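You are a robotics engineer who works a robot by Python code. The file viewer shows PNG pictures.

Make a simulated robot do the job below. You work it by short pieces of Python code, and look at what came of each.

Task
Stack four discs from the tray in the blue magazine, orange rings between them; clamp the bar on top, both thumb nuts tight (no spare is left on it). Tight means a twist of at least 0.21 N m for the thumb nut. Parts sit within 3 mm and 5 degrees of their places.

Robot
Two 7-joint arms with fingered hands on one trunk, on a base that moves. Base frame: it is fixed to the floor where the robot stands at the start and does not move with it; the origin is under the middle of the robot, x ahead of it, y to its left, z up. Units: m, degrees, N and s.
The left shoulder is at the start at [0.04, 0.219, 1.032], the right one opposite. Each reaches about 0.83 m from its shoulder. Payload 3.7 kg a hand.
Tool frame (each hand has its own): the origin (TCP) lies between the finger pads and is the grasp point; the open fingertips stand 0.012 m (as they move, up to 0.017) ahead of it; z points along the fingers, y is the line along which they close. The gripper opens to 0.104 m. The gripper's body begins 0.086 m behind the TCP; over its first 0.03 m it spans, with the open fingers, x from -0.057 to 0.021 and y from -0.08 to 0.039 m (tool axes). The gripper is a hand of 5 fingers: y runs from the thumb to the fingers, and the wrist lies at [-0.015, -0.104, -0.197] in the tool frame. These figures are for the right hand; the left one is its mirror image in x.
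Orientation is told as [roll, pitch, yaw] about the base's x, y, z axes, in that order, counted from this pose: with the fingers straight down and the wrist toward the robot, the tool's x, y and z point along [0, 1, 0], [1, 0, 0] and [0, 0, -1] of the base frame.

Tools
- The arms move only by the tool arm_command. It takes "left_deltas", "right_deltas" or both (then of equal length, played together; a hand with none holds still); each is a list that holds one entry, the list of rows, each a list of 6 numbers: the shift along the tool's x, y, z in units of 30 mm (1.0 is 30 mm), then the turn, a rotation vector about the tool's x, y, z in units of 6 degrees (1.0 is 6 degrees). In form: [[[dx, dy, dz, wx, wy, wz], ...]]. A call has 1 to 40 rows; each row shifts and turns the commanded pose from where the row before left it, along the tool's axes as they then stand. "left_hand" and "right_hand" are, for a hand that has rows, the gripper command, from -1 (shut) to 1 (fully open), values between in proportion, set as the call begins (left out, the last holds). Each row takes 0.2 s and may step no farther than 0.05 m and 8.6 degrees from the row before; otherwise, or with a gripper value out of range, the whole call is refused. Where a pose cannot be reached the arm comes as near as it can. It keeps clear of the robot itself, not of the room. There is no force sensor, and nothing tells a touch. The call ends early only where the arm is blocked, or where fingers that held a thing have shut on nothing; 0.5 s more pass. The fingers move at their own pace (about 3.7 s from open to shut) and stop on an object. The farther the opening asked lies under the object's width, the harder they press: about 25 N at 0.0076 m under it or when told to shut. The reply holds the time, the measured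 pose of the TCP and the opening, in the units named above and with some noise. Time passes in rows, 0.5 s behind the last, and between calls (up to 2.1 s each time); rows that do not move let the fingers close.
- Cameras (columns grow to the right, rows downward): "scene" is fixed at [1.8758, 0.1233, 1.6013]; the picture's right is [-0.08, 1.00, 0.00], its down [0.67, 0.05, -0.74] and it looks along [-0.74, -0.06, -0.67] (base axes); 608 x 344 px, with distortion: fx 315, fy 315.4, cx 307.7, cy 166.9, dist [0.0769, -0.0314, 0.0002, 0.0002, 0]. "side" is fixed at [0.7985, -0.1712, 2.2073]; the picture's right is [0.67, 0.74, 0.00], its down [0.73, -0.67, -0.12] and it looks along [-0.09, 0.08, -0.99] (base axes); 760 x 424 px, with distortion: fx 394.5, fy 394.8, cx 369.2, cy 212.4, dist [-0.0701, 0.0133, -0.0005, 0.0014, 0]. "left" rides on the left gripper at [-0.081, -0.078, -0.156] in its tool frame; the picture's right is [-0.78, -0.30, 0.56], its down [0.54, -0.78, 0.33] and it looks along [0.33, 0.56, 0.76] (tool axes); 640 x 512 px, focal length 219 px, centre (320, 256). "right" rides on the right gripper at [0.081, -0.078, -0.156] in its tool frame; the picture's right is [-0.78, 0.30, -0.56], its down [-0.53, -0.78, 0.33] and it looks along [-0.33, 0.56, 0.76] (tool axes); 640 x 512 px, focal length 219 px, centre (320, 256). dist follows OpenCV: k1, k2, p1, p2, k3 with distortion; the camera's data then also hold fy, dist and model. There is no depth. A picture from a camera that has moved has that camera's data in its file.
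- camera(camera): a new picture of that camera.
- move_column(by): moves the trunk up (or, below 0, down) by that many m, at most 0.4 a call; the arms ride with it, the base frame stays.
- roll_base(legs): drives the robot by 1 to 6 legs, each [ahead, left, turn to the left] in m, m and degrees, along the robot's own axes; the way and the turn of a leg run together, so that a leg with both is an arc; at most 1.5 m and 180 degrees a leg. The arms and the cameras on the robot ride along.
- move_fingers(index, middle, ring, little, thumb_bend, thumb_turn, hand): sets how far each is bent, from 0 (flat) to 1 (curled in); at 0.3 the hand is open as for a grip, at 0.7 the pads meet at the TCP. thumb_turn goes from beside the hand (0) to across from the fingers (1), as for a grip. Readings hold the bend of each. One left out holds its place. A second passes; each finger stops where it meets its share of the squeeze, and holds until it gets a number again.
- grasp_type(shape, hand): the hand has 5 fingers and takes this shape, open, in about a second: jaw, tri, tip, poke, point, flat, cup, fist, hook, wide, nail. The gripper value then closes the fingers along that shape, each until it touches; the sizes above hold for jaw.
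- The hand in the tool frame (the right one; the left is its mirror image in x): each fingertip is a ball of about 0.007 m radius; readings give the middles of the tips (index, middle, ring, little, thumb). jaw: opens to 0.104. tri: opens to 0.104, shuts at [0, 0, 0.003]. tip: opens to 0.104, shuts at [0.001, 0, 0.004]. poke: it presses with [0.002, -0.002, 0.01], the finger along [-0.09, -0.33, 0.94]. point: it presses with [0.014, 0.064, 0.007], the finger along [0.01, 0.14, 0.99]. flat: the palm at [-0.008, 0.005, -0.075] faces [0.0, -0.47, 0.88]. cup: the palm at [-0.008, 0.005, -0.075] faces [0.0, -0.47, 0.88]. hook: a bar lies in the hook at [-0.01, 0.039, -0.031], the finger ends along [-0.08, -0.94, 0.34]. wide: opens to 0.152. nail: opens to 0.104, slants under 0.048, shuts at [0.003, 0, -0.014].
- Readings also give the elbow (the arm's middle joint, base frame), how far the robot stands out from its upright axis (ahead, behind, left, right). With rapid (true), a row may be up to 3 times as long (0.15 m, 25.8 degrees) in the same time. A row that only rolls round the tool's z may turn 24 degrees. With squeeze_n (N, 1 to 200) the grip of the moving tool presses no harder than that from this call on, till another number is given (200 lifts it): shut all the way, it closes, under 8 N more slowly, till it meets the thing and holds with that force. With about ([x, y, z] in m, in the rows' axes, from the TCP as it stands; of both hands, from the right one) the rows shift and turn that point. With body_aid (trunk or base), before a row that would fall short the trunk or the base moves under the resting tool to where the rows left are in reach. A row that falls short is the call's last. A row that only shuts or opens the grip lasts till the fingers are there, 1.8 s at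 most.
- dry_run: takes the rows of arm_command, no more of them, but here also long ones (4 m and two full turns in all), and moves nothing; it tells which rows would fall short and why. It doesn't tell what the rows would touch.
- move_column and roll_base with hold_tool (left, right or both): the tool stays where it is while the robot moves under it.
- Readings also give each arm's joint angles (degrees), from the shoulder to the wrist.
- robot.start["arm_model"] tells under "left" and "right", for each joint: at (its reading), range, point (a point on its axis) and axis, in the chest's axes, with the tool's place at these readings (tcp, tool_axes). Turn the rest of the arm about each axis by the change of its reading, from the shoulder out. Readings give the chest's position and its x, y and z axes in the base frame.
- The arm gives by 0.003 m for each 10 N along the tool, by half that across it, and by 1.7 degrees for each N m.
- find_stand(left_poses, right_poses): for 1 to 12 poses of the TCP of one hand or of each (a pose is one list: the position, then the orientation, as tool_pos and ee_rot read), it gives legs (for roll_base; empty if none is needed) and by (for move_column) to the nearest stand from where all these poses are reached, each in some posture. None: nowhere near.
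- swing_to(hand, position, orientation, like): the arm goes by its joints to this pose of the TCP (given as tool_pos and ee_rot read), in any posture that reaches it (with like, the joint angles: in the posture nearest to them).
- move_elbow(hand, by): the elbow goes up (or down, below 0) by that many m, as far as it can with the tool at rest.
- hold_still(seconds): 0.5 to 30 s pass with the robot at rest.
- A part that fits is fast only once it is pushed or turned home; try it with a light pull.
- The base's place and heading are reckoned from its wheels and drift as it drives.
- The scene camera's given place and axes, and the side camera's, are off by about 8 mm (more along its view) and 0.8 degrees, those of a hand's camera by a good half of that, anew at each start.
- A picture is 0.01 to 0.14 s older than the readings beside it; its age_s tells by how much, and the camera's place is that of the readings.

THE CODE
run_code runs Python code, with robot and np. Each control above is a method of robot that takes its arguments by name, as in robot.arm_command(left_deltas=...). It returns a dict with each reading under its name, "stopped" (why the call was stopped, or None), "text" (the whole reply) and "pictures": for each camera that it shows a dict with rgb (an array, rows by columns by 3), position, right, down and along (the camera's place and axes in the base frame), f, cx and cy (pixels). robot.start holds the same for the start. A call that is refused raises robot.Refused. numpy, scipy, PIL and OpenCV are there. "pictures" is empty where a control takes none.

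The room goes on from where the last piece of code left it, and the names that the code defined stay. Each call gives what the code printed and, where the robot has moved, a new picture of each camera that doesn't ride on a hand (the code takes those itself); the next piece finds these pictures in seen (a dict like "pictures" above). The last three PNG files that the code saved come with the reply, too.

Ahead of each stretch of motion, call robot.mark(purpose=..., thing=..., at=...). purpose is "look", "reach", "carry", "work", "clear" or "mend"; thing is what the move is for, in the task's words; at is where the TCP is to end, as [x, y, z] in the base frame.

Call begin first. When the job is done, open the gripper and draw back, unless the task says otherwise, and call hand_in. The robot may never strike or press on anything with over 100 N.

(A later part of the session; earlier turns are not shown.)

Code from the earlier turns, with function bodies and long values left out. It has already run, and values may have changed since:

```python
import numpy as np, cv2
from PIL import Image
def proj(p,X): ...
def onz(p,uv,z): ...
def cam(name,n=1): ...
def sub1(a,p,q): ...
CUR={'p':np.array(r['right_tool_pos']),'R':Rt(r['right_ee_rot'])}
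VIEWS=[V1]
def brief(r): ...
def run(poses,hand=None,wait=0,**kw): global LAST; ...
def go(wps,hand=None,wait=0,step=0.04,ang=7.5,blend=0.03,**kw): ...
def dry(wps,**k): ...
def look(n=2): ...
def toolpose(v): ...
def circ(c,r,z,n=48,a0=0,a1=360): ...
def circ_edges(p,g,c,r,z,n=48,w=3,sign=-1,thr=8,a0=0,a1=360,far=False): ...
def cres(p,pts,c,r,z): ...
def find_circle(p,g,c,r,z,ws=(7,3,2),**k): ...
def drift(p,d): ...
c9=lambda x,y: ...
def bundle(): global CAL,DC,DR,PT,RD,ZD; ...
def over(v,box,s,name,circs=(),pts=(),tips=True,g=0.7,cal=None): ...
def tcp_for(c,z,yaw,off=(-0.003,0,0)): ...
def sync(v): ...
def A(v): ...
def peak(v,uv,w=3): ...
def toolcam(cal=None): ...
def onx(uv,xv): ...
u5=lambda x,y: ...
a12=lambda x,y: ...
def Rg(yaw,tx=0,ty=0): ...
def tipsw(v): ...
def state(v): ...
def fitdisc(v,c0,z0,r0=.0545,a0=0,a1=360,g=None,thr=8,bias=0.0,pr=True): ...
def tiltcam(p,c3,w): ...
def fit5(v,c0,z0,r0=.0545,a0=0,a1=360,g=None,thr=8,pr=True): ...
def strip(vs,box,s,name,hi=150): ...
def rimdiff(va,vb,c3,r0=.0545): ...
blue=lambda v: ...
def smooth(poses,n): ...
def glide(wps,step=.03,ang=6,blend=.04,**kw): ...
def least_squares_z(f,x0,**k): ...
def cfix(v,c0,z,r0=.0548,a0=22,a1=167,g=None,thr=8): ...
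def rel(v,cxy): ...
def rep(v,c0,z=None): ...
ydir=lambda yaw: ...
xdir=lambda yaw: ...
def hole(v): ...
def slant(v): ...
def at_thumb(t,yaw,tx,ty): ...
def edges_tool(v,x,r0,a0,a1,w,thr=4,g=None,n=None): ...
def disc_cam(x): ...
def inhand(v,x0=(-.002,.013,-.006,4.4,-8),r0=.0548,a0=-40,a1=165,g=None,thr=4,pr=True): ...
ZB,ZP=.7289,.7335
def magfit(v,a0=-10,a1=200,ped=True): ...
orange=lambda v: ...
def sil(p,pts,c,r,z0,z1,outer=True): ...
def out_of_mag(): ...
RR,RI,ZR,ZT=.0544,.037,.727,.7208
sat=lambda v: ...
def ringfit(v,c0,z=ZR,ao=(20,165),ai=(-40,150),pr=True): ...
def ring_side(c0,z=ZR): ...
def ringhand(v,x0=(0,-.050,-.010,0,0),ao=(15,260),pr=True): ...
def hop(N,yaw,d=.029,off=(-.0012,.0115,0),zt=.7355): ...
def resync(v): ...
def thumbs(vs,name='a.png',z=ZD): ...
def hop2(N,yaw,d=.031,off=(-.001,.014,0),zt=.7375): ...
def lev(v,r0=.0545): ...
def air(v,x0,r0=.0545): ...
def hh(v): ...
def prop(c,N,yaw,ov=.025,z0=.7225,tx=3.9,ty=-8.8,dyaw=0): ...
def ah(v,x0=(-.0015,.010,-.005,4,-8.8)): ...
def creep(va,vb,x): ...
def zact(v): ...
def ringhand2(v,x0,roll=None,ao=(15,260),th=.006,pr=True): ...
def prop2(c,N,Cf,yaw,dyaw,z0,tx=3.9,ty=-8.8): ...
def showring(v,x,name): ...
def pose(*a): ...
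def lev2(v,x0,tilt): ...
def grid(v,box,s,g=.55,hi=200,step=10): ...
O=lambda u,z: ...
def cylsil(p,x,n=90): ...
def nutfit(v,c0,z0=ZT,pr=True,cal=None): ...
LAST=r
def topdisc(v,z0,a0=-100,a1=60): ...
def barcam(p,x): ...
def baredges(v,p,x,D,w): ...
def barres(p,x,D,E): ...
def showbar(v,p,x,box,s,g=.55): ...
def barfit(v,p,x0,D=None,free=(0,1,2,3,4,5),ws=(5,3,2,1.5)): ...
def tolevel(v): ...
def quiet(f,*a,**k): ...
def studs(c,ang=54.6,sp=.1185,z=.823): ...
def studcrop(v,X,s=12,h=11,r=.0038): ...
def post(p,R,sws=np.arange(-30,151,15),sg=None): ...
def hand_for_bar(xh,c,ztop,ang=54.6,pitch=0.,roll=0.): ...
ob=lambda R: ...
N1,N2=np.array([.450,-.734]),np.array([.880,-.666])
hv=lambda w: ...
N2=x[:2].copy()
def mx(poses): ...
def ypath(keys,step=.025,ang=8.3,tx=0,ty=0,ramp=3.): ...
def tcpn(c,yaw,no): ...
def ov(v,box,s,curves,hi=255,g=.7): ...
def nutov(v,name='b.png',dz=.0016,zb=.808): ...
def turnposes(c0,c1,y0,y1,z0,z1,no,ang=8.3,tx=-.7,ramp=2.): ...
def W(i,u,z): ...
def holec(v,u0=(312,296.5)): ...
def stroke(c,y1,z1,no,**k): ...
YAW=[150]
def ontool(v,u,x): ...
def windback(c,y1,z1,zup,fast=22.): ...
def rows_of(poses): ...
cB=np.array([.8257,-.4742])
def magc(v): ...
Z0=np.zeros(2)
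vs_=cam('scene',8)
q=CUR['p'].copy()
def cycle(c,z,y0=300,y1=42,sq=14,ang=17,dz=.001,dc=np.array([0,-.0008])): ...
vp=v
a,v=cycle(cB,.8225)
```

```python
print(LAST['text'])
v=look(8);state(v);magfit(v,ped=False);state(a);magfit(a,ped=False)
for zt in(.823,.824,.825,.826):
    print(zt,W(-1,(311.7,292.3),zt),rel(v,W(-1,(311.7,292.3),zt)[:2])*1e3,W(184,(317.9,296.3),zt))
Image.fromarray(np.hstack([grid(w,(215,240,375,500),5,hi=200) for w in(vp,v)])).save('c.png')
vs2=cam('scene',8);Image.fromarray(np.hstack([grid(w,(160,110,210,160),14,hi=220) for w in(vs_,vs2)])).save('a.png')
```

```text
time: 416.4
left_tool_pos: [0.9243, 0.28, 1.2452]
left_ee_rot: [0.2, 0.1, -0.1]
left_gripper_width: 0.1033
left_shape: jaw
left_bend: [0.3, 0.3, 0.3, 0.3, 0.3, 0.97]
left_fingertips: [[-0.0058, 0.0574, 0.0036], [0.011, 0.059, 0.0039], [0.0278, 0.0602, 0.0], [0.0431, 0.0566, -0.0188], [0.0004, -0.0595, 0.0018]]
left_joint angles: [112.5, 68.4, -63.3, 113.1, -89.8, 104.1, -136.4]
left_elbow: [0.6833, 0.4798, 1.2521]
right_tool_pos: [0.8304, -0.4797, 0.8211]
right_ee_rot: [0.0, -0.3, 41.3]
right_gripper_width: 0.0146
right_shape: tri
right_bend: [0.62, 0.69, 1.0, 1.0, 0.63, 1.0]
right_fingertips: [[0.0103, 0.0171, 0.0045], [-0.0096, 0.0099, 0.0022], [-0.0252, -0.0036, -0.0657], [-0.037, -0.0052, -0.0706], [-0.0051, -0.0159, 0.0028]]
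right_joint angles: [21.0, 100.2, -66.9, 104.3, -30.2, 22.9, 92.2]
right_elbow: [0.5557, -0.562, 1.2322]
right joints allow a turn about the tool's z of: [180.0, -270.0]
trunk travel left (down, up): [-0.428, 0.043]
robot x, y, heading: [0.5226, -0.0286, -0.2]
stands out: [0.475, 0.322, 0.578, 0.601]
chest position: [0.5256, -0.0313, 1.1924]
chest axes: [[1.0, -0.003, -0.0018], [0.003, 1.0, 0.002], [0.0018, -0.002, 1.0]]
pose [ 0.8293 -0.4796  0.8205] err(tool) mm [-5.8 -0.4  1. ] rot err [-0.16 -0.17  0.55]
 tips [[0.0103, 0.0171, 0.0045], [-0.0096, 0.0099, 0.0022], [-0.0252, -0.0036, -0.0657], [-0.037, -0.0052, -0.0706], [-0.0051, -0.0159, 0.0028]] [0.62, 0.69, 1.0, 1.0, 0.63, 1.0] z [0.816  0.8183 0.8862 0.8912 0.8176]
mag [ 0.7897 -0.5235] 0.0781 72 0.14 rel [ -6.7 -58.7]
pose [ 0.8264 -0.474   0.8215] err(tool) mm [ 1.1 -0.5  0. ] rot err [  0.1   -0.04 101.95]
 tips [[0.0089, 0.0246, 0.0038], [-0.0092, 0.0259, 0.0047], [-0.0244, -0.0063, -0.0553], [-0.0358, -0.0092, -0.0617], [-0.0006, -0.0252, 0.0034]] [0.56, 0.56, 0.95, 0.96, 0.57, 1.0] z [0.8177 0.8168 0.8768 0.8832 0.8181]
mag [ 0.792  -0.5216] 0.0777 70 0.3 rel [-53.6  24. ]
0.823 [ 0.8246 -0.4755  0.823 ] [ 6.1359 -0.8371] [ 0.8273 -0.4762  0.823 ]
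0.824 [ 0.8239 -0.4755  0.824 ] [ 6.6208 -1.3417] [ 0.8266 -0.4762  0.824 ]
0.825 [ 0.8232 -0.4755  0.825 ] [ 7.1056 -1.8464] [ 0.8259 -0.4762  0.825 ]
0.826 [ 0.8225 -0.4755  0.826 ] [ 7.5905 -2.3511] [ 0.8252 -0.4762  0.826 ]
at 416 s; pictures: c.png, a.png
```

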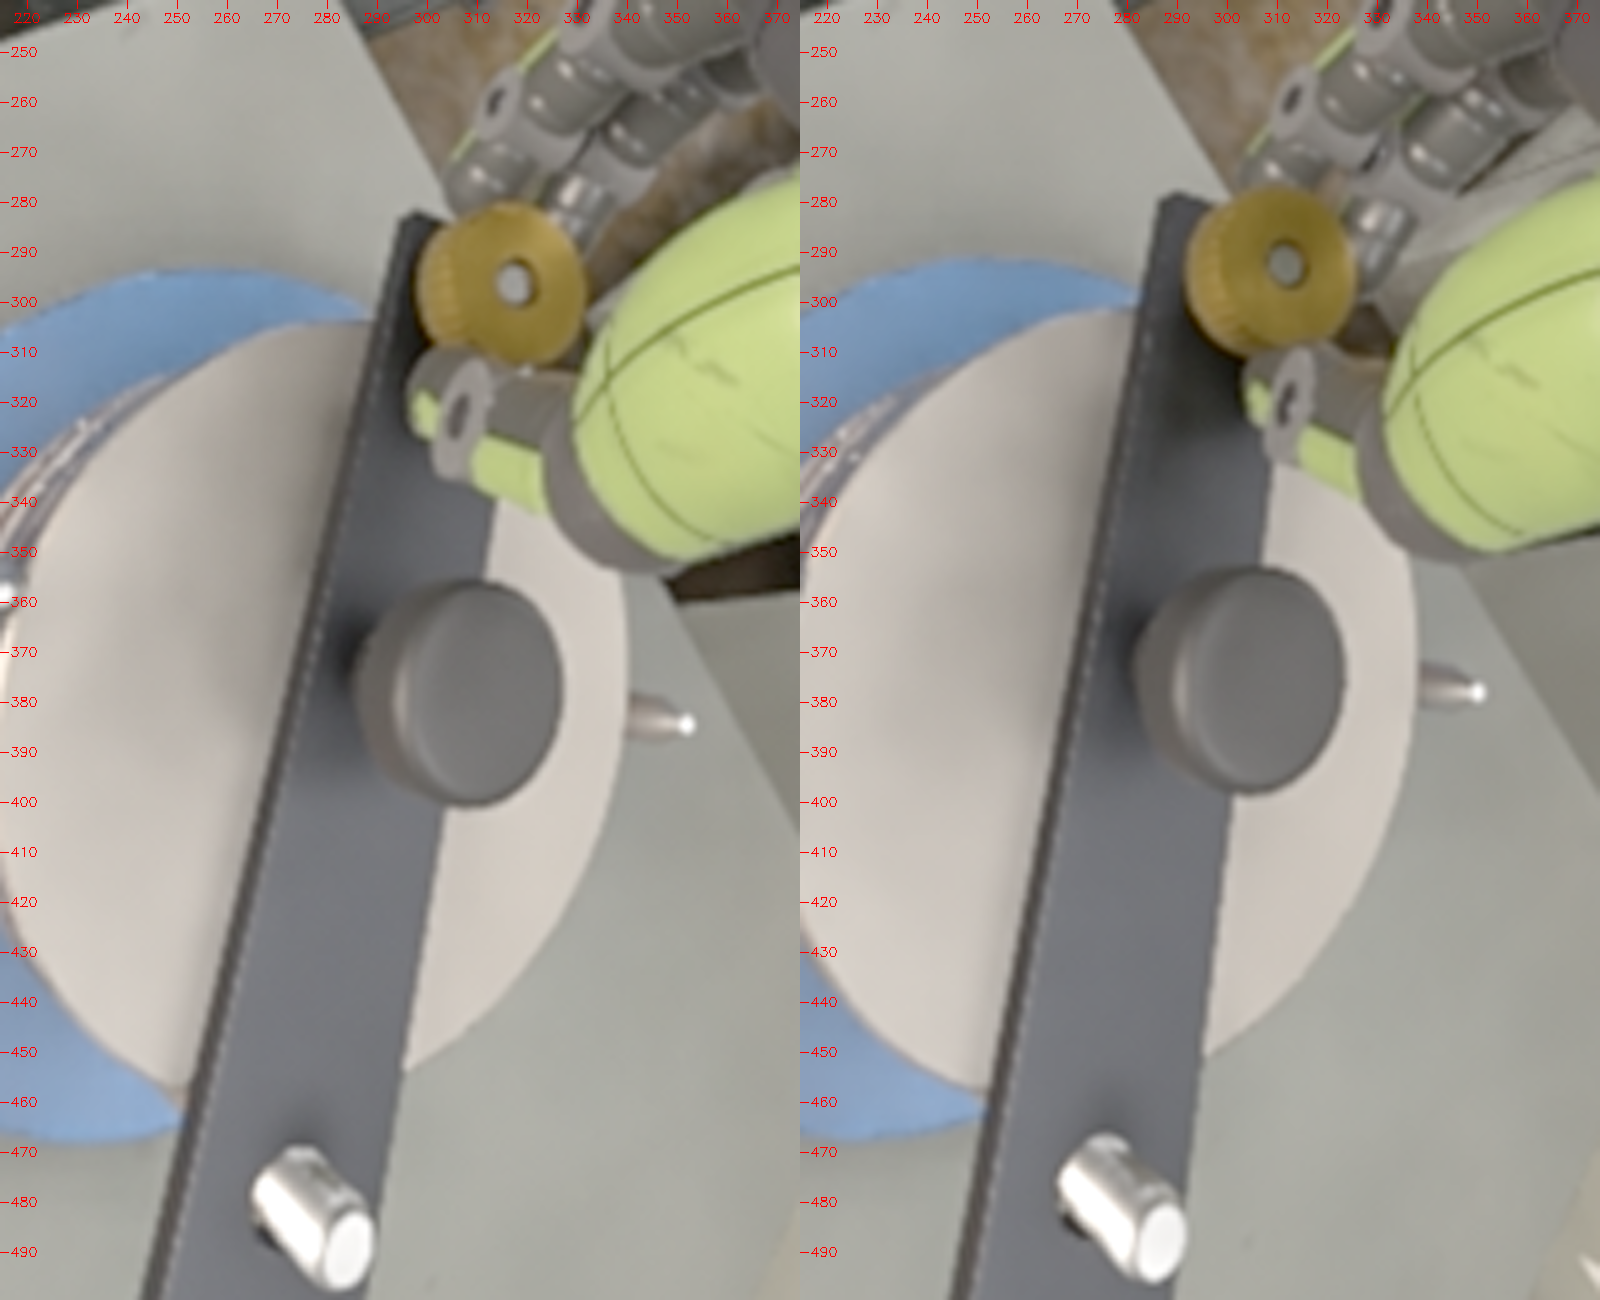

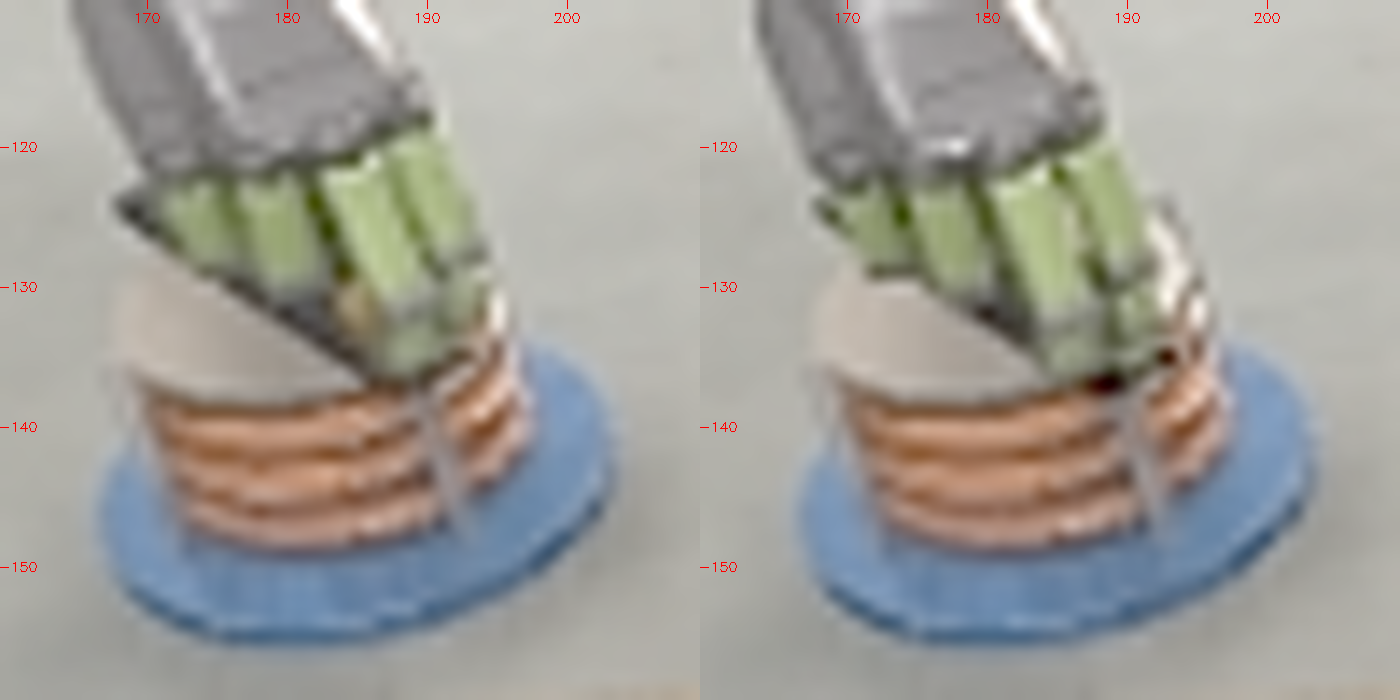

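```python
Image.fromarray(np.hstack([grid(VIEWS[184],(260,462,298,504),18,hi=255,g=1,step=5),grid(VIEWS[187],(260,462,298,504),18,hi=255,g=1,step=5)])).save('b.png')
print(ZB,ZP,ZT)
# views of the nuts on the table
for i,w in enumerate(VIEWS[:170]):
    p=A(w);o=[]
    for N in(N1,N2):
        X=np.r_[N,.726];d=X-p['position'];u=proj(p,X)[0]
        if d@p['along']>0 and 0<u[0]<640 and 0<u[1]<512 and np.linalg.norm(d)<.33: o.append((u.round(),round(np.linalg.norm(d),3),round(np.degrees(np.arcsin(-d[2]/np.linalg.norm(d)))),round(np.degrees(np.arctan2(-d[1],-d[0]))),N[0]))
    if o: print(i,o)
```

```text
0.7289 0.7335 0.7208
58 [(array([408., 326.]), np.float64(0.33), 29, 133, np.float64(0.8792665317271855))]
71 [(array([416., 390.]), np.float64(0.305), 36, 123, np.float64(0.8792665317271855))]
72 [(array([417., 390.]), np.float64(0.304), 35, 123, np.float64(0.8792665317271855))]
114 [(array([403., 382.]), np.float64(0.316), 38, 122, np.float64(0.8792665317271855))]
115 [(array([406., 382.]), np.float64(0.314), 38, 123, np.float64(0.8792665317271855))]
131 [(array([426., 479.]), np.float64(0.31), 33, 92, np.float64(0.45))]
132 [(array([453., 496.]), np.float64(0.294), 29, 91, np.float64(0.45))]
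133 [(array([452., 495.]), np.float64(0.294), 29, 91, np.float64(0.45))]
134 [(array([416., 474.]), np.float64(0.312), 35, 89, np.float64(0.45))]
138 [(array([399., 380.]), np.float64(0.323), 43, 120, np.float64(0.8792665317271855))]
139 [(array([399., 380.]), np.float64(0.322), 43, 121, np.float64(0.8792665317271855))]
159 [(array([340., 320.]), np.float64(0.277), 50, 98, np.float64(0.45))]
160 [(array([360., 318.]), np.float64(0.251), 45, 98, np.float64(0.45))]
161 [(array([357., 318.]), np.float64(0.253), 46, 98, np.float64(0.45))]
162 [(array([346., 319.]), np.float64(0.266), 49, 98, np.float64(0.45))]
168 [(array([294., 303.]), np.float64(0.222), 61, 144, np.float64(0.8792665317271855))]
169 [(array([311., 298.]), np.float64(0.195), 55, 145, np.float64(0.8792665317271855))]
at 416 s; pictures: b.png
```

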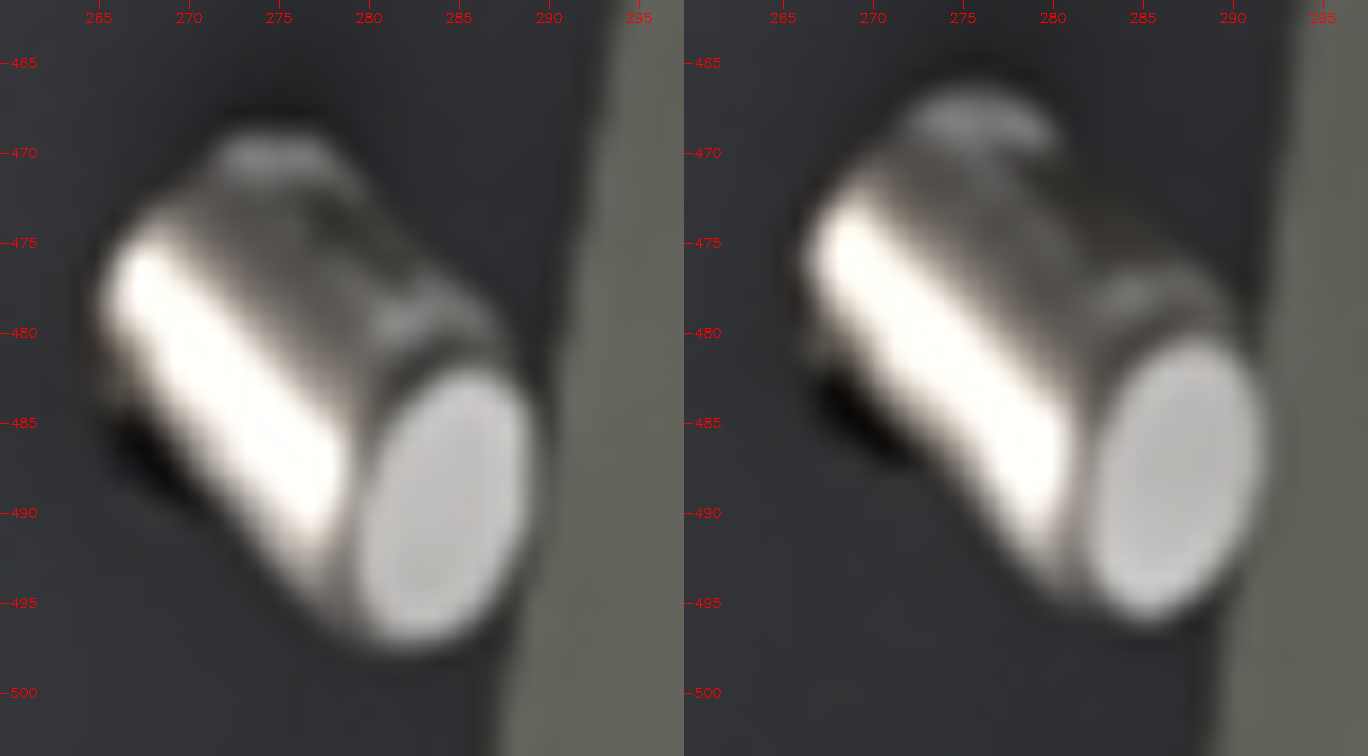

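```python
for i,ut,ub in((184,(284.2,489.5),(272.2,478.2)),(187,(286.8,488.3),(273.6,476.0))):
    for zb in(.808,.810,.812):
        B_=W(i,ub,zb);zs=np.arange(.815,.835,.0001);e=[np.linalg.norm((W(i,ut,z)-B_)[:2]) for z in zs];print(i,zb,B_[:2],'top',zs[np.argmin(e)].round(4),min(e).round(4))
ims=[]
for i,N in((58,N2),(71,N2),(115,N2),(132,N1),(134,N1),(160,N1)):
    u=proj(A(VIEWS[i]),np.r_[N,.726])[0].round().astype(int);u[1]=min(u[1],488);ims.append(grid(VIEWS[i],(u[0]-24,u[1]-24,u[0]+24,u[1]+24),9,hi=220))
Image.fromarray(np.vstack([np.hstack(ims[:3]),np.hstack(ims[3:])])).save('b.png')
```

```text
184 0.808 [ 0.757  -0.5727] top 0.8246 0.0006
184 0.81 [ 0.7565 -0.5716] top 0.8264 0.0006
184 0.812 [ 0.756  -0.5704] top 0.8282 0.0006
187 0.808 [ 0.7546 -0.5707] top 0.8258 0.0004
187 0.81 [ 0.7541 -0.5695] top 0.8276 0.0004
187 0.812 [ 0.7537 -0.5683] top 0.8293 0.0004
at 416 s; pictures: b.png
```

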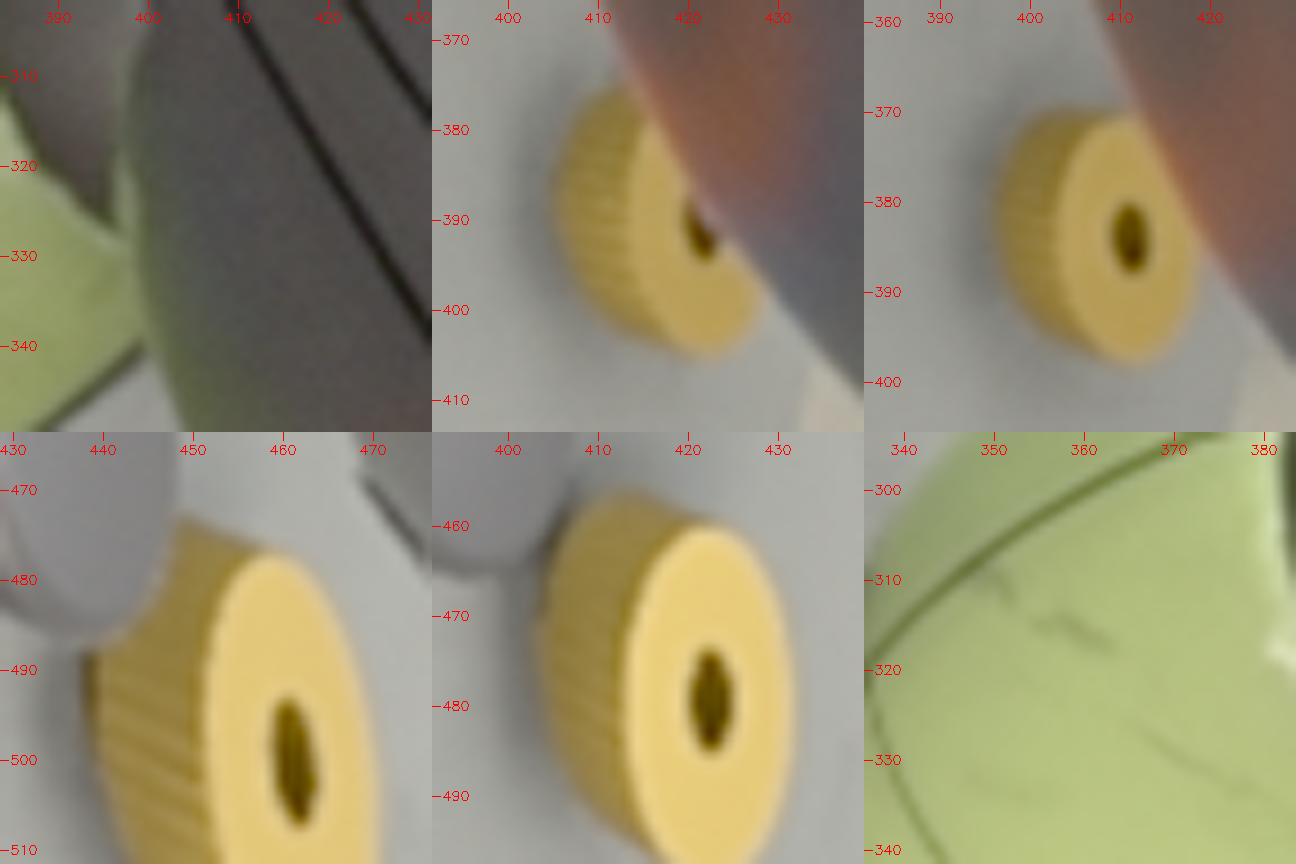

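```python
from scipy.ndimage import map_coordinates,gaussian_filter1d
def knurl(v,uh,zt=.8255,a0=-45,a1=35,Ns=np.arange(16,60)):
    p=A(v);c=np.ravel(onz(p,uh,zt))[:2];d=p['position'][:2]-c;az=np.degrees(np.arctan2(d[1],d[0]));an=np.radians(az+np.arange(a0,a1,.5));g=v['rgb'][...,:2].mean(2);S=[]
    for z in np.arange(.003,.0081,.001):
        u=proj(p,np.c_[c[0]+.014*np.cos(an),c[1]+.014*np.sin(an),np.full(len(an),zt-z)]);S.append(map_coordinates(g,[u[:,1],u[:,0]],order=3))
    s=np.mean(S,0);s=(s-gaussian_filter1d(s,10))*np.hanning(len(s));F=np.array([(s*np.exp(-1j*n*an)).sum()*4/len(s) for n in Ns])
    return Ns,F
for i,uh in((183,(318.6,296.5)),(184,(317.9,296.3)),(186,(311.7,292.3)),(187,(311.7,292.3)),(185,(319.5,295.7)),(180,(318.6,294.8))):
    Ns,F=knurl(VIEWS[i],uh);k=np.argmax(abs(F));print(i,Ns[k],abs(F[k]).round(2),[(n,abs(F[n-16]).round(2),round(np.degrees(np.angle(F[n-16])))) for n in(32,36,40)])
```

```text
183 31 1.23 [(32, np.float64(1.14), 70), (36, np.float64(0.37), 66), (40, np.float64(0.2), -36)]
184 32 1.33 [(32, np.float64(1.33), 34), (36, np.float64(0.63), 44), (40, np.float64(0.15), -123)]
186 32 0.56 [(32, np.float64(0.56), -31), (36, np.float64(0.36), -43), (40, np.float64(0.13), -108)]
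187 31 0.55 [(32, np.float64(0.53), -25), (36, np.float64(0.27), -50), (40, np.float64(0.18), -117)]
185 24 0.35 [(32, np.float64(0.16), 137), (36, np.float64(0.15), 166), (40, np.float64(0.18), 150)]
180 27 0.49 [(32, np.float64(0.08), -145), (36, np.float64(0.4), -11), (40, np.float64(0.27), 68)]
at 416 s; pictures: none, as the robot has not moved
```

```python
vp=v
c=CUR['p'][:2].copy();z=CUR['p'][2]
run(turnposes(c,c,42,38,z,z,Z0,ang=4,tx=0));YAW[0]=38
v=look(10);state(v);print(len(VIEWS)-1,LAST['chest position'])
def nutpix(v,ref=None,u0=(311.7,292.3)):
    """hole pixel by the shift of the nut's yellow outline against a reference view"""
    ref=VIEWS[187] if ref is None else ref
    f=lambda w:cv2.GaussianBlur(((w['rgb'][...,:2].mean(2)-w['rgb'][...,2])/(w['rgb'].mean(2)+15)).astype(np.float32),(0,0),.7)
    a=cv2.resize(f(ref)[274:306,290:329],None,fx=8,fy=8,interpolation=cv2.INTER_CUBIC);b=cv2.resize(f(v)[262:318,278:341],None,fx=8,fy=8,interpolation=cv2.INTER_CUBIC)
    m=cv2.matchTemplate(b,a,cv2.TM_CCOEFF_NORMED);y,x=np.unravel_index(m.argmax(),m.shape);return np.array(u0)+[x/8-12,y/8-12]
def kph(v,zt=.8255):
    u=nutpix(v);Ns,F=knurl(v,u,zt,Ns=[32]);print('hole',u,'knurl amp',abs(F[0]).round(2),'phase',round(np.degrees(np.angle(F[0]))));return np.degrees(np.angle(F[0]))
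kph(vp);kph(v)
Image.fromarray(np.hstack([grid(a,(282,268,337,325),13,hi=170,step=5) for a in(vp,v)])).save('b.png')
```

```text
t 417.5 stop None pos [0.8295, -0.4812, 0.8201] rot [-0.6, -0.2, 37.2] err mm [ 3.8 -6.2 -1.4] w 0.0145 q [20.7, 101.2, -67.8, 106.2, -28.8, 18.4, 93.9]
["right joints allow a turn about the tool's z of: [170.0, -280.0]"]
pose [ 0.8304 -0.4819  0.8207] err(tool) mm [-8.4 -0.4  0.9] rot err [-0.36 -0.74  0.79]
 tips [[0.0072, 0.0173, 0.0046], [-0.0096, 0.0099, 0.0022], [-0.0252, -0.0036, -0.0657], [-0.037, -0.0052, -0.0706], [-0.0031, -0.0161, 0.002]] [0.62, 0.69, 1.0, 1.0, 0.63, 1.0] z [0.8162 0.8187 0.8867 0.8918 0.8187]
188 [0.5255, -0.0314, 1.1924]
hole [311.7 292.3] knurl amp 0.53 phase -25
hole [311.45 291.8 ] knurl amp 0.86 phase -74
at 418 s; pictures: scene, side, b.png
```

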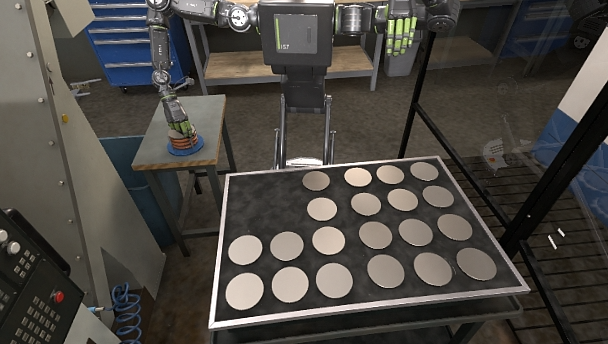

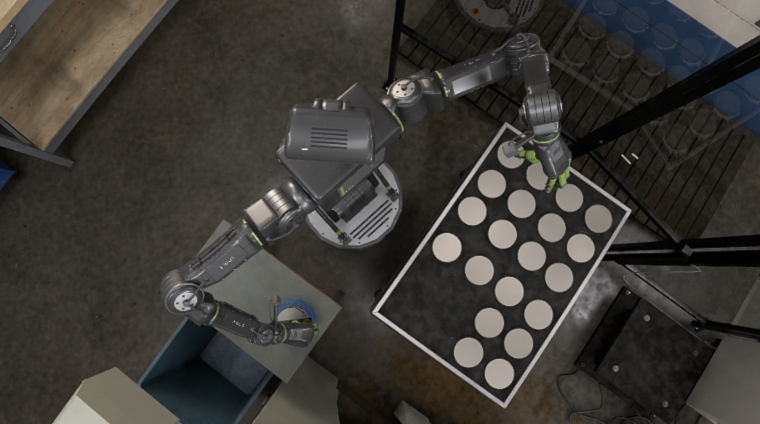

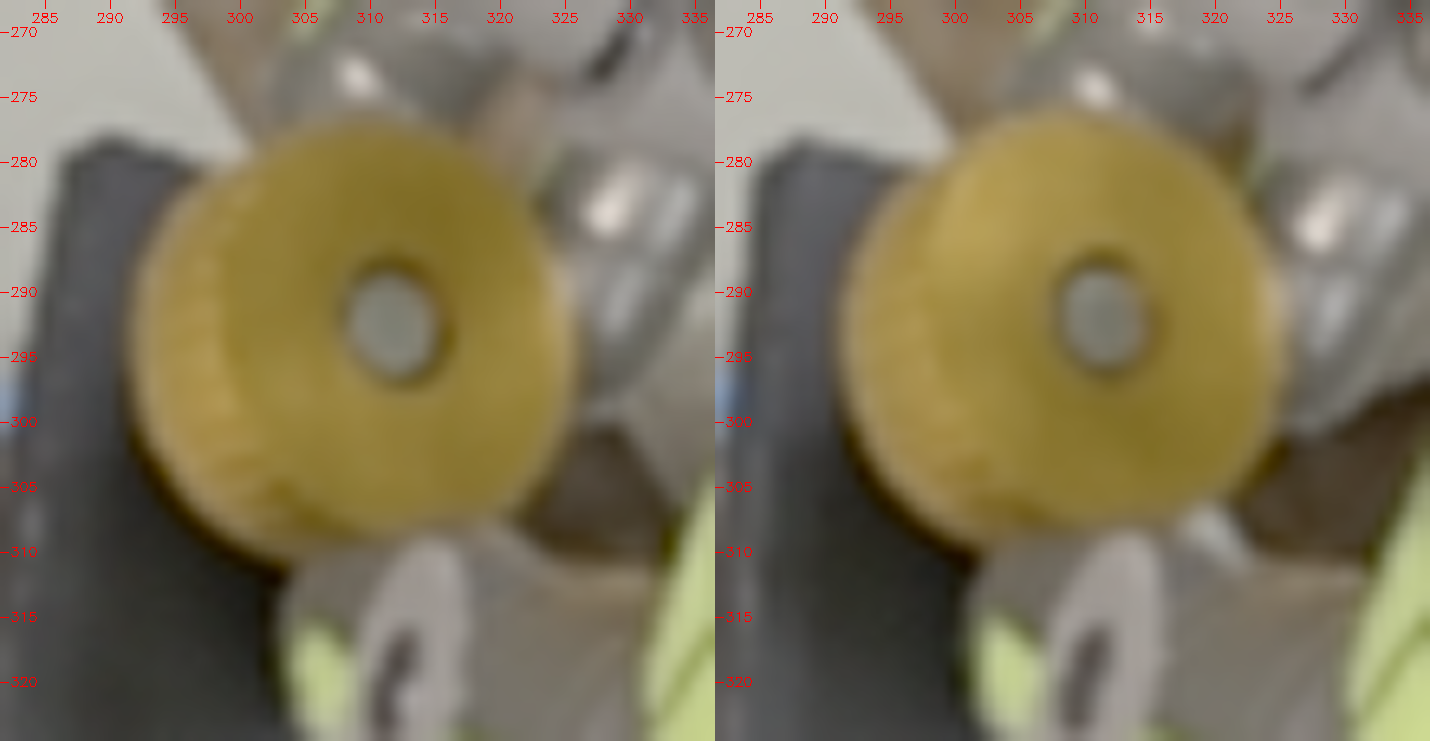

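```python
vp=v
ps=windback(cB,300,.822,.835);t=robot.dry_run(right_deltas=[rows_of(ps)])['text'];assert t.startswith('every'),t
run([],hand=hv(.038),wait=1)
v0=look(8);state(v0);kph(v0);print(LAST['chest position'])
run(ps);YAW[0]=300
v=look(8);state(v);print(len(VIEWS)-1,LAST['chest position']);kph(v);magfit(v,ped=False)
Image.fromarray(np.hstack([grid(a,(285,268,340,325),13,hi=190,step=5) for a in(v0,v)])).save('b.png')
```

```text
t 418.8 stop None pos [0.8262, -0.4737, 0.8195] rot [0.1, -0.2, 38.0] err mm [ 0.5  1.3 -2. ] w 0.0402 q [20.6, 101.0, -68.0, 106.6, -29.0, 18.8, 93.7]
["right joints allow a turn about the tool's z of: [170.0, -280.0]"]
pose [ 0.8252 -0.4739  0.8202] err(tool) mm [1.1 0.3 1.3] rot err [-0.09  0.03 -0.05]
 tips [[0.0092, 0.0259, 0.0034], [-0.0095, 0.0259, 0.0039], [-0.025, -0.007, -0.0582], [-0.0361, -0.0075, -0.0628], [0.0003, -0.0279, 0.0034]] [0.55, 0.55, 0.97, 0.97, 0.54, 1.0] z [0.8168 0.8163 0.8784 0.883  0.8167]
hole [319.2   295.925] knurl amp 0.92 phase 131
[0.5248, -0.0272, 1.1926]
t 423.8 stop None pos [0.8266, -0.4749, 0.8197] rot [0.0, 0.2, -59.8] err mm [ 0.9 -0.7 -2.3] w 0.0392 q [37.0, 89.0, -78.3, 129.0, -155.7, 75.7, -58.0]
["right joints allow a turn about the tool's z of: [360.0, -20.0]"]
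pose [ 0.8264 -0.4737  0.8197] err(tool) mm [ 0.8 -0.1  2.3] rot err [ 0.21  0.02 -0.06]
 tips [[0.0092, 0.0259, 0.0034], [-0.0095, 0.0259, 0.0039], [-0.0253, -0.0063, -0.055], [-0.0363, -0.0082, -0.0619], [0.0005, -0.0268, 0.0028]] [0.55, 0.55, 0.95, 0.96, 0.54, 1.0] z [0.8162 0.8157 0.8747 0.8816 0.817 ]
190 [0.5245, -0.0282, 1.1901]
hole [319.2   293.925] knurl amp 0.19 phase -66
mag [ 0.7923 -0.5214] 0.0776 70 0.24 rel [-53.3  24.3]
at 424 s; pictures: scene, side, b.png
```

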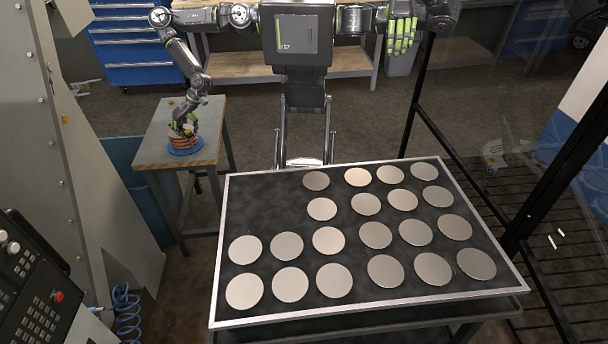

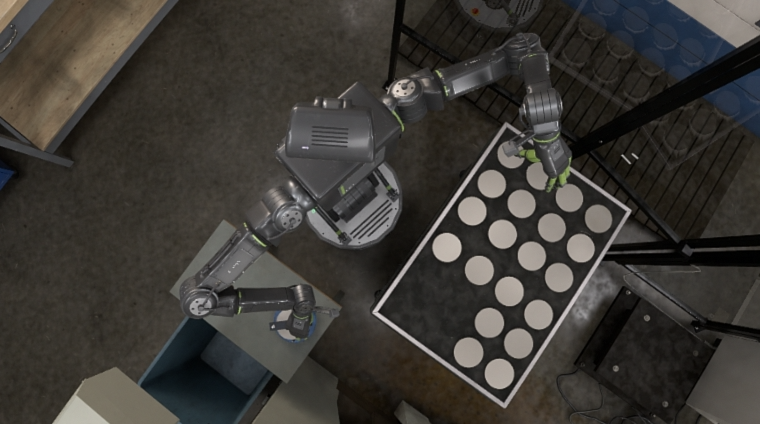

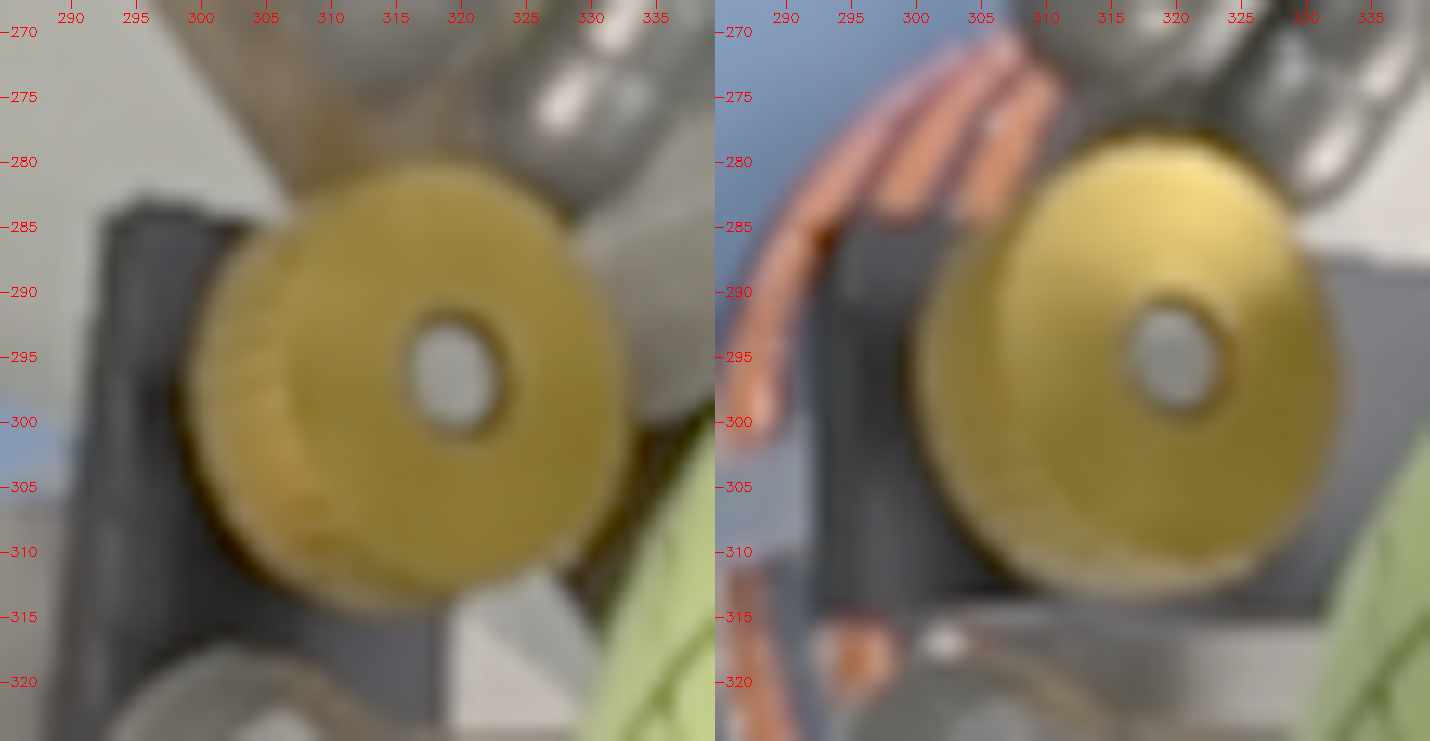

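```python
vp=v
def turn(y1,z1=None,c1=None,ang=13,close=None,n=6,pr=True):
    c0=CUR['p'][:2].copy();z0=CUR['p'][2];ps=turnposes(c0,c0 if c1 is None else np.array(c1),YAW[0],y1,z0,z0 if z1 is None else z1,Z0,ang=ang,tx=0);kw={}
    if close: ps=[(CUR['p'].copy(),CUR['R'].copy())]+ps;kw=dict(hand=-1,squeeze_n=close)
    t=robot.dry_run(right_deltas=[rows_of(ps)])['text'];assert t.startswith('every'),t
    run(ps,**kw);YAW[0]=y1;b=look(n);state(b);print(len(VIEWS)-1,LAST['chest position']);return b
run([(CUR['p']+[0,-.0004,.0018],CUR['R'])],hand=-1,squeeze_n=9)
v1=turn(170,c1=cB+[0,-.0008])
strip([vp,v1],(255,255,345,345),8,'c.png',200)
```

```text
t 424.5 stop None pos [0.8267, -0.4743, 0.8213] rot [0.0, 0.2, -59.8] err mm [ 1.   0.3 -2.5] w 0.0281 q [37.2, 89.2, -78.1, 129.1, -155.4, 75.7, -58.2]
["right joints allow a turn about the tool's z of: [360.0, -20.0]"]
t 427.4 stop None pos [0.8251, -0.4757, 0.822] rot [0.2, -0.4, 169.6] err mm [-0.6 -0.7 -1.8] w 0.0235 q [40.6, 69.1, -57.5, 88.1, -89.4, 108.6, 27.1]
["right joints allow a turn about the tool's z of: [310.0, -150.0]"]
pose [ 0.8247 -0.4768  0.8225] err(tool) mm [2.  0.7 1.3] rot err [-0.28  0.1   0.41]
 tips [[0.0087, 0.0163, 0.0038], [-0.0087, 0.0169, 0.0044], [-0.0248, -0.0039, -0.0662], [-0.0369, -0.0055, -0.0713], [0.0012, -0.0186, 0.0014]] [0.63, 0.62, 1.0, 1.0, 0.59, 1.0] z [0.8188 0.8182 0.8887 0.8937 0.821 ]
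191 [0.5249, -0.0316, 1.1903]
at 427 s; pictures: scene, side, c.png
```

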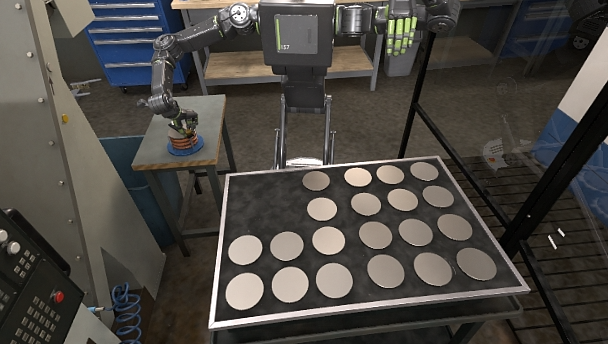

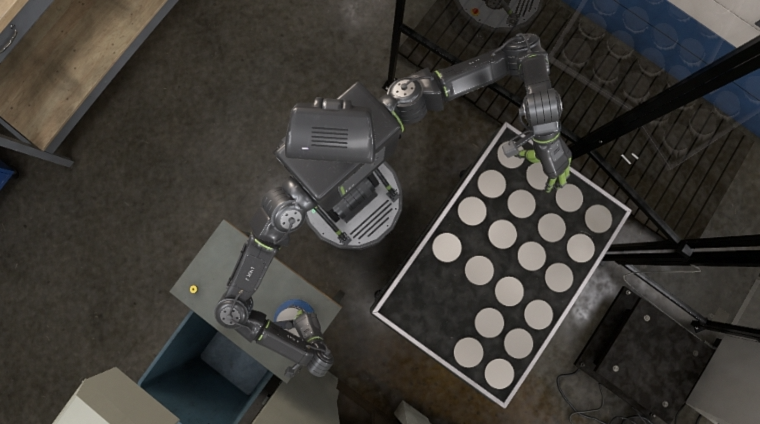

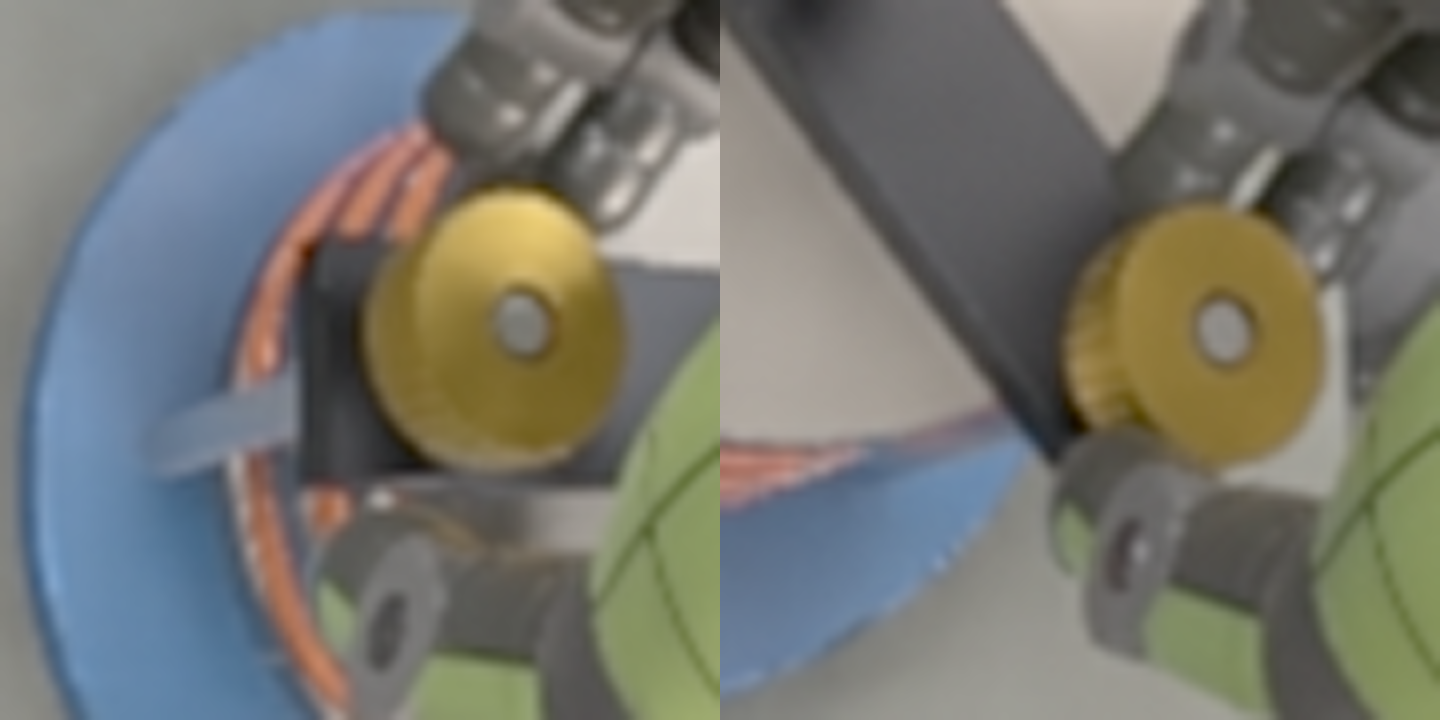

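```python
v=turn(42,z1=.823,c1=cB+[0,-.001],n=8)
def studrise(v):
    u=nutpix(v);rgb=cv2.resize(v['rgb'].astype(np.float32),None,fx=4,fy=4,interpolation=cv2.INTER_CUBIC);Y,X=np.mgrid[:rgb.shape[0],:rgb.shape[1]];X=(X+.5)/4-.5;Y=(Y+.5)/4-.5
    r=np.hypot(X-u[0],Y-u[1]);b=rgb[...,2];bg=np.median(b[(r>8)&(r<10)]);top=np.percentile(b[r<6],90);m=(r<8)&(b>bg+.7*(top-bg));s=np.array([X[m].mean(),Y[m].mean()])
    x=nutfit(v,W_(v,u,.825)[:2],.815,pr=False);uc=proj(A(v),np.r_[x[:2],(x[3]+.815)/2+.005])[0]
    return s,(s-u).round(2),(s-uc).round(2),m.sum()/16
W_=lambda v,u,z:np.ravel(onz(A(v),u,z))
for i in(179,180,181,183,184,185,187,188,189,190,191,192): print(i,*studrise(VIEWS[i]))
Image.fromarray(np.hstack([grid(VIEWS[i],(288,270,338,320),10,hi=170,step=5) for i in(184,189,192)])).save('b.png')
```

```text
t 430.2 stop None pos [0.8261, -0.4747, 0.8217] rot [0.2, -0.5, 42.2] err mm [ 0.4  0.5 -1.3] w 0.0226 q [16.0, 101.0, -63.1, 104.8, -26.2, 22.8, 88.6]
["right joints allow a turn about the tool's z of: [180.0, -280.0]"]
pose [ 0.8257 -0.4739  0.8216] err(tool) mm [1.  0.9 1.4] rot err [-0.41  0.13 -0.07]
 tips [[0.0087, 0.0163, 0.0038], [-0.0092, 0.0152, 0.0038], [-0.0248, -0.0039, -0.0662], [-0.0369, -0.0055, -0.0713], [0.0001, -0.019, 0.0016]] [0.63, 0.63, 1.0, 1.0, 0.61, 1.0] z [0.8179 0.8179 0.8877 0.8927 0.8198]
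192 [0.5235, -0.028, 1.19]
179 [310.938  295.9211] [-1.64  0.5 ] [-2.15  0.69] 28.5
180 [318.0765 293.6175] [ 0.13 -0.81] [-0.9  -1.08] 29.0
181 [317.5263 295.8737] [-0.42  1.2 ] [-1.44  0.75] 23.75
183 [317.8564 296.5832] [-0.34  1.03] [-0.88  0.87] 23.5625
184 [317.1848 296.4293] [-0.52  0.75] [-1.15  0.54] 25.625
185 [319.2637 292.0624] [ 0.44 -2.86] [-0.68 -3.41] 53.1875
187 [311.5405 292.7219] [-0.16  0.42] [-0.51  0.42] 26.4375
188 [311.1732 291.8098] [-0.28  0.01] [-0.57 -0.07] 25.625
189 [319.2582 296.3817] [0.06 0.46] [-0.42  0.2 ] 25.8125
190 [319.8244 292.5338] [ 0.62 -1.39] [-0.27 -2.24] 40.4375
191 [317.4225 295.9617] [0.47 0.66] [-0.13  0.28] 26.3125
192 [317.3755 295.9689] [0.3  0.17] [-0.09 -0.04] 29.625
at 430 s; pictures: scene, side, b.png
```

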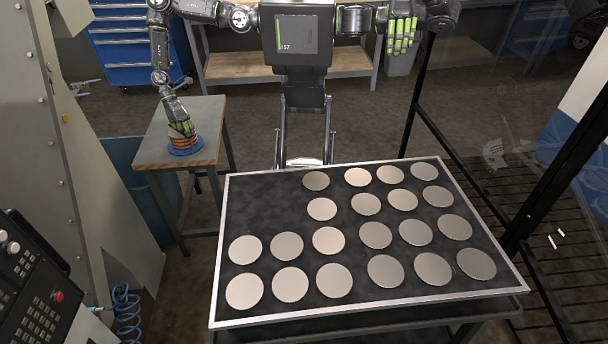

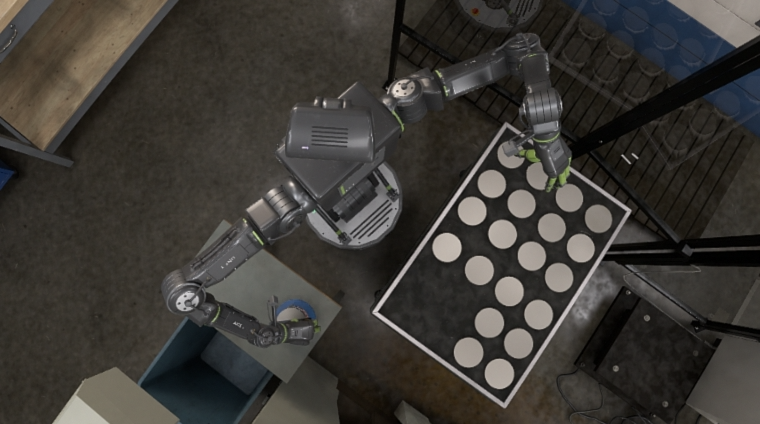

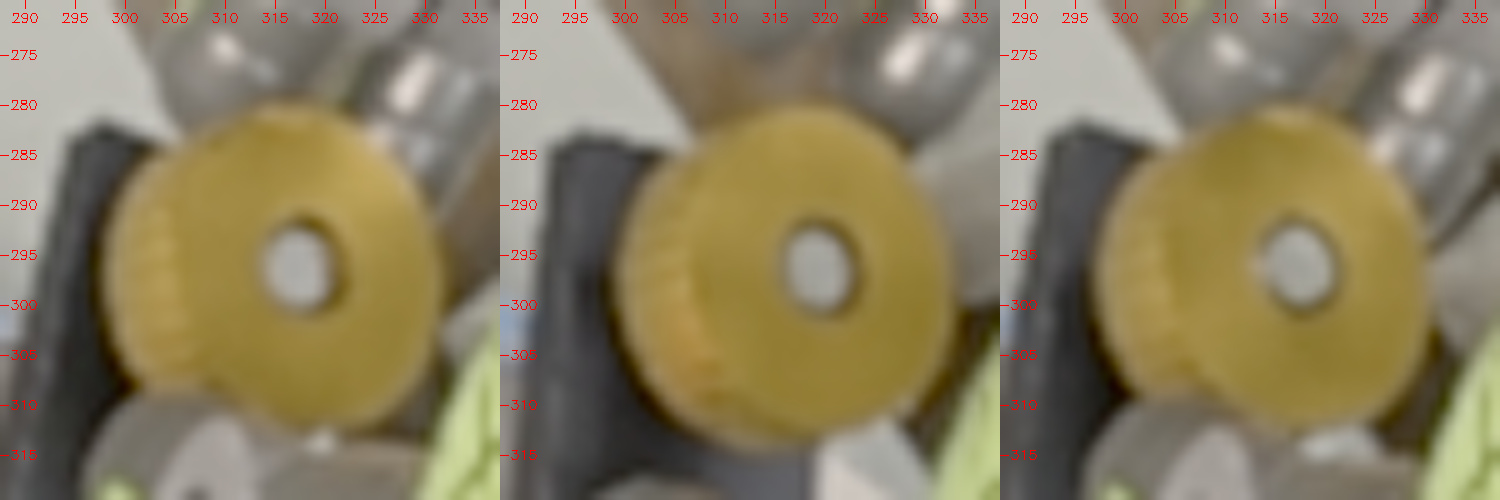

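```python
def lag(r=None):
    t=np.array((r or LAST)['right_fingertips']);return round(((t[0,0]+t[1,0])/2-t[4,0])*1e3,1)
def cycle(c,z,ys=(300,170,42),sq=9,dz=.0007,dc=np.array([0,-.0006])):
    ps=windback(c,ys[0],z,max(z+.012,.834));t=robot.dry_run(right_deltas=[rows_of(ps)])['text'];assert t.startswith('every'),t
    quiet(run,ps,hand=hv(.036));YAW[0]=ys[0];vs=[look(4)]
    for i,y in enumerate(ys[1:]):
        f=(ys[0]-y)/(ys[0]-ys[-1]);vs.append(turn(y,z1=z-dz*f,c1=c+dc*min(1,2*f),close=sq if i==0 else None,ang=14));print('   lag',lag(),studrise(vs[-1])[1:])
        if lag()>2.8:break
    return vs
cB=np.array([.8257,-.4746])
vs=cycle(cB,.8232);v=vs[-1]
strip(vs,(275,260,345,345),7,'c.png',200)
```

```text
t 437.9 stop None pos [0.8254, -0.4758, 0.8199] rot [0.1, 0.0, 169.9] err mm [-0.3 -0.6 -2.9] w 0.0241 q [42.3, 69.6, -59.9, 88.3, -88.9, 107.5, 26.8]
["right joints allow a turn about the tool's z of: [310.0, -150.0]"]
pose [ 0.8262 -0.4761  0.8201] err(tool) mm [ 0.8 -0.6  2.8] rot err [ 0.15 -0.04  0.17]
 tips [[0.0082, 0.0168, 0.0025], [-0.0092, 0.0176, 0.0037], [-0.0249, -0.0035, -0.066], [-0.0366, -0.0057, -0.0702], [-0.0002, -0.0194, 0.0016]] [0.62, 0.62, 1.0, 1.0, 0.6, 1.0] z [0.8175 0.8163 0.8861 0.8903 0.8185]
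194 [0.5252, -0.0295, 1.1903]
   lag -0.3 (array([1.01, 0.66]), array([0.41, 0.21]), np.float64(26.5))
t 440.4 stop None pos [0.8261, -0.4754, 0.8201] rot [0.2, -0.2, 41.8] err mm [ 0.4 -0.2 -2.4] w 0.0239 q [21.3, 100.9, -67.1, 105.3, -30.5, 23.1, 92.8]
["right joints allow a turn about the tool's z of: [180.0, -280.0]"]
pose [ 0.8256 -0.4741  0.82  ] err(tool) mm [0.9 0.7 2.5] rot err [-0.19  0.17  0.28]
 tips [[0.0076, 0.0159, 0.0024], [-0.0088, 0.0169, 0.0031], [-0.0249, -0.0035, -0.066], [-0.0366, -0.0057, -0.0702], [0.0, -0.019, 0.0018]] [0.63, 0.63, 1.0, 1.0, 0.6, 1.0] z [0.8177 0.8169 0.8859 0.8901 0.8181]
195 [0.5243, -0.0291, 1.188]
   lag -0.6 (array([-0.29,  0.53]), array([-0.68,  0.23]), np.float64(38.8125))
at 440 s; pictures: scene, side, c.png
```

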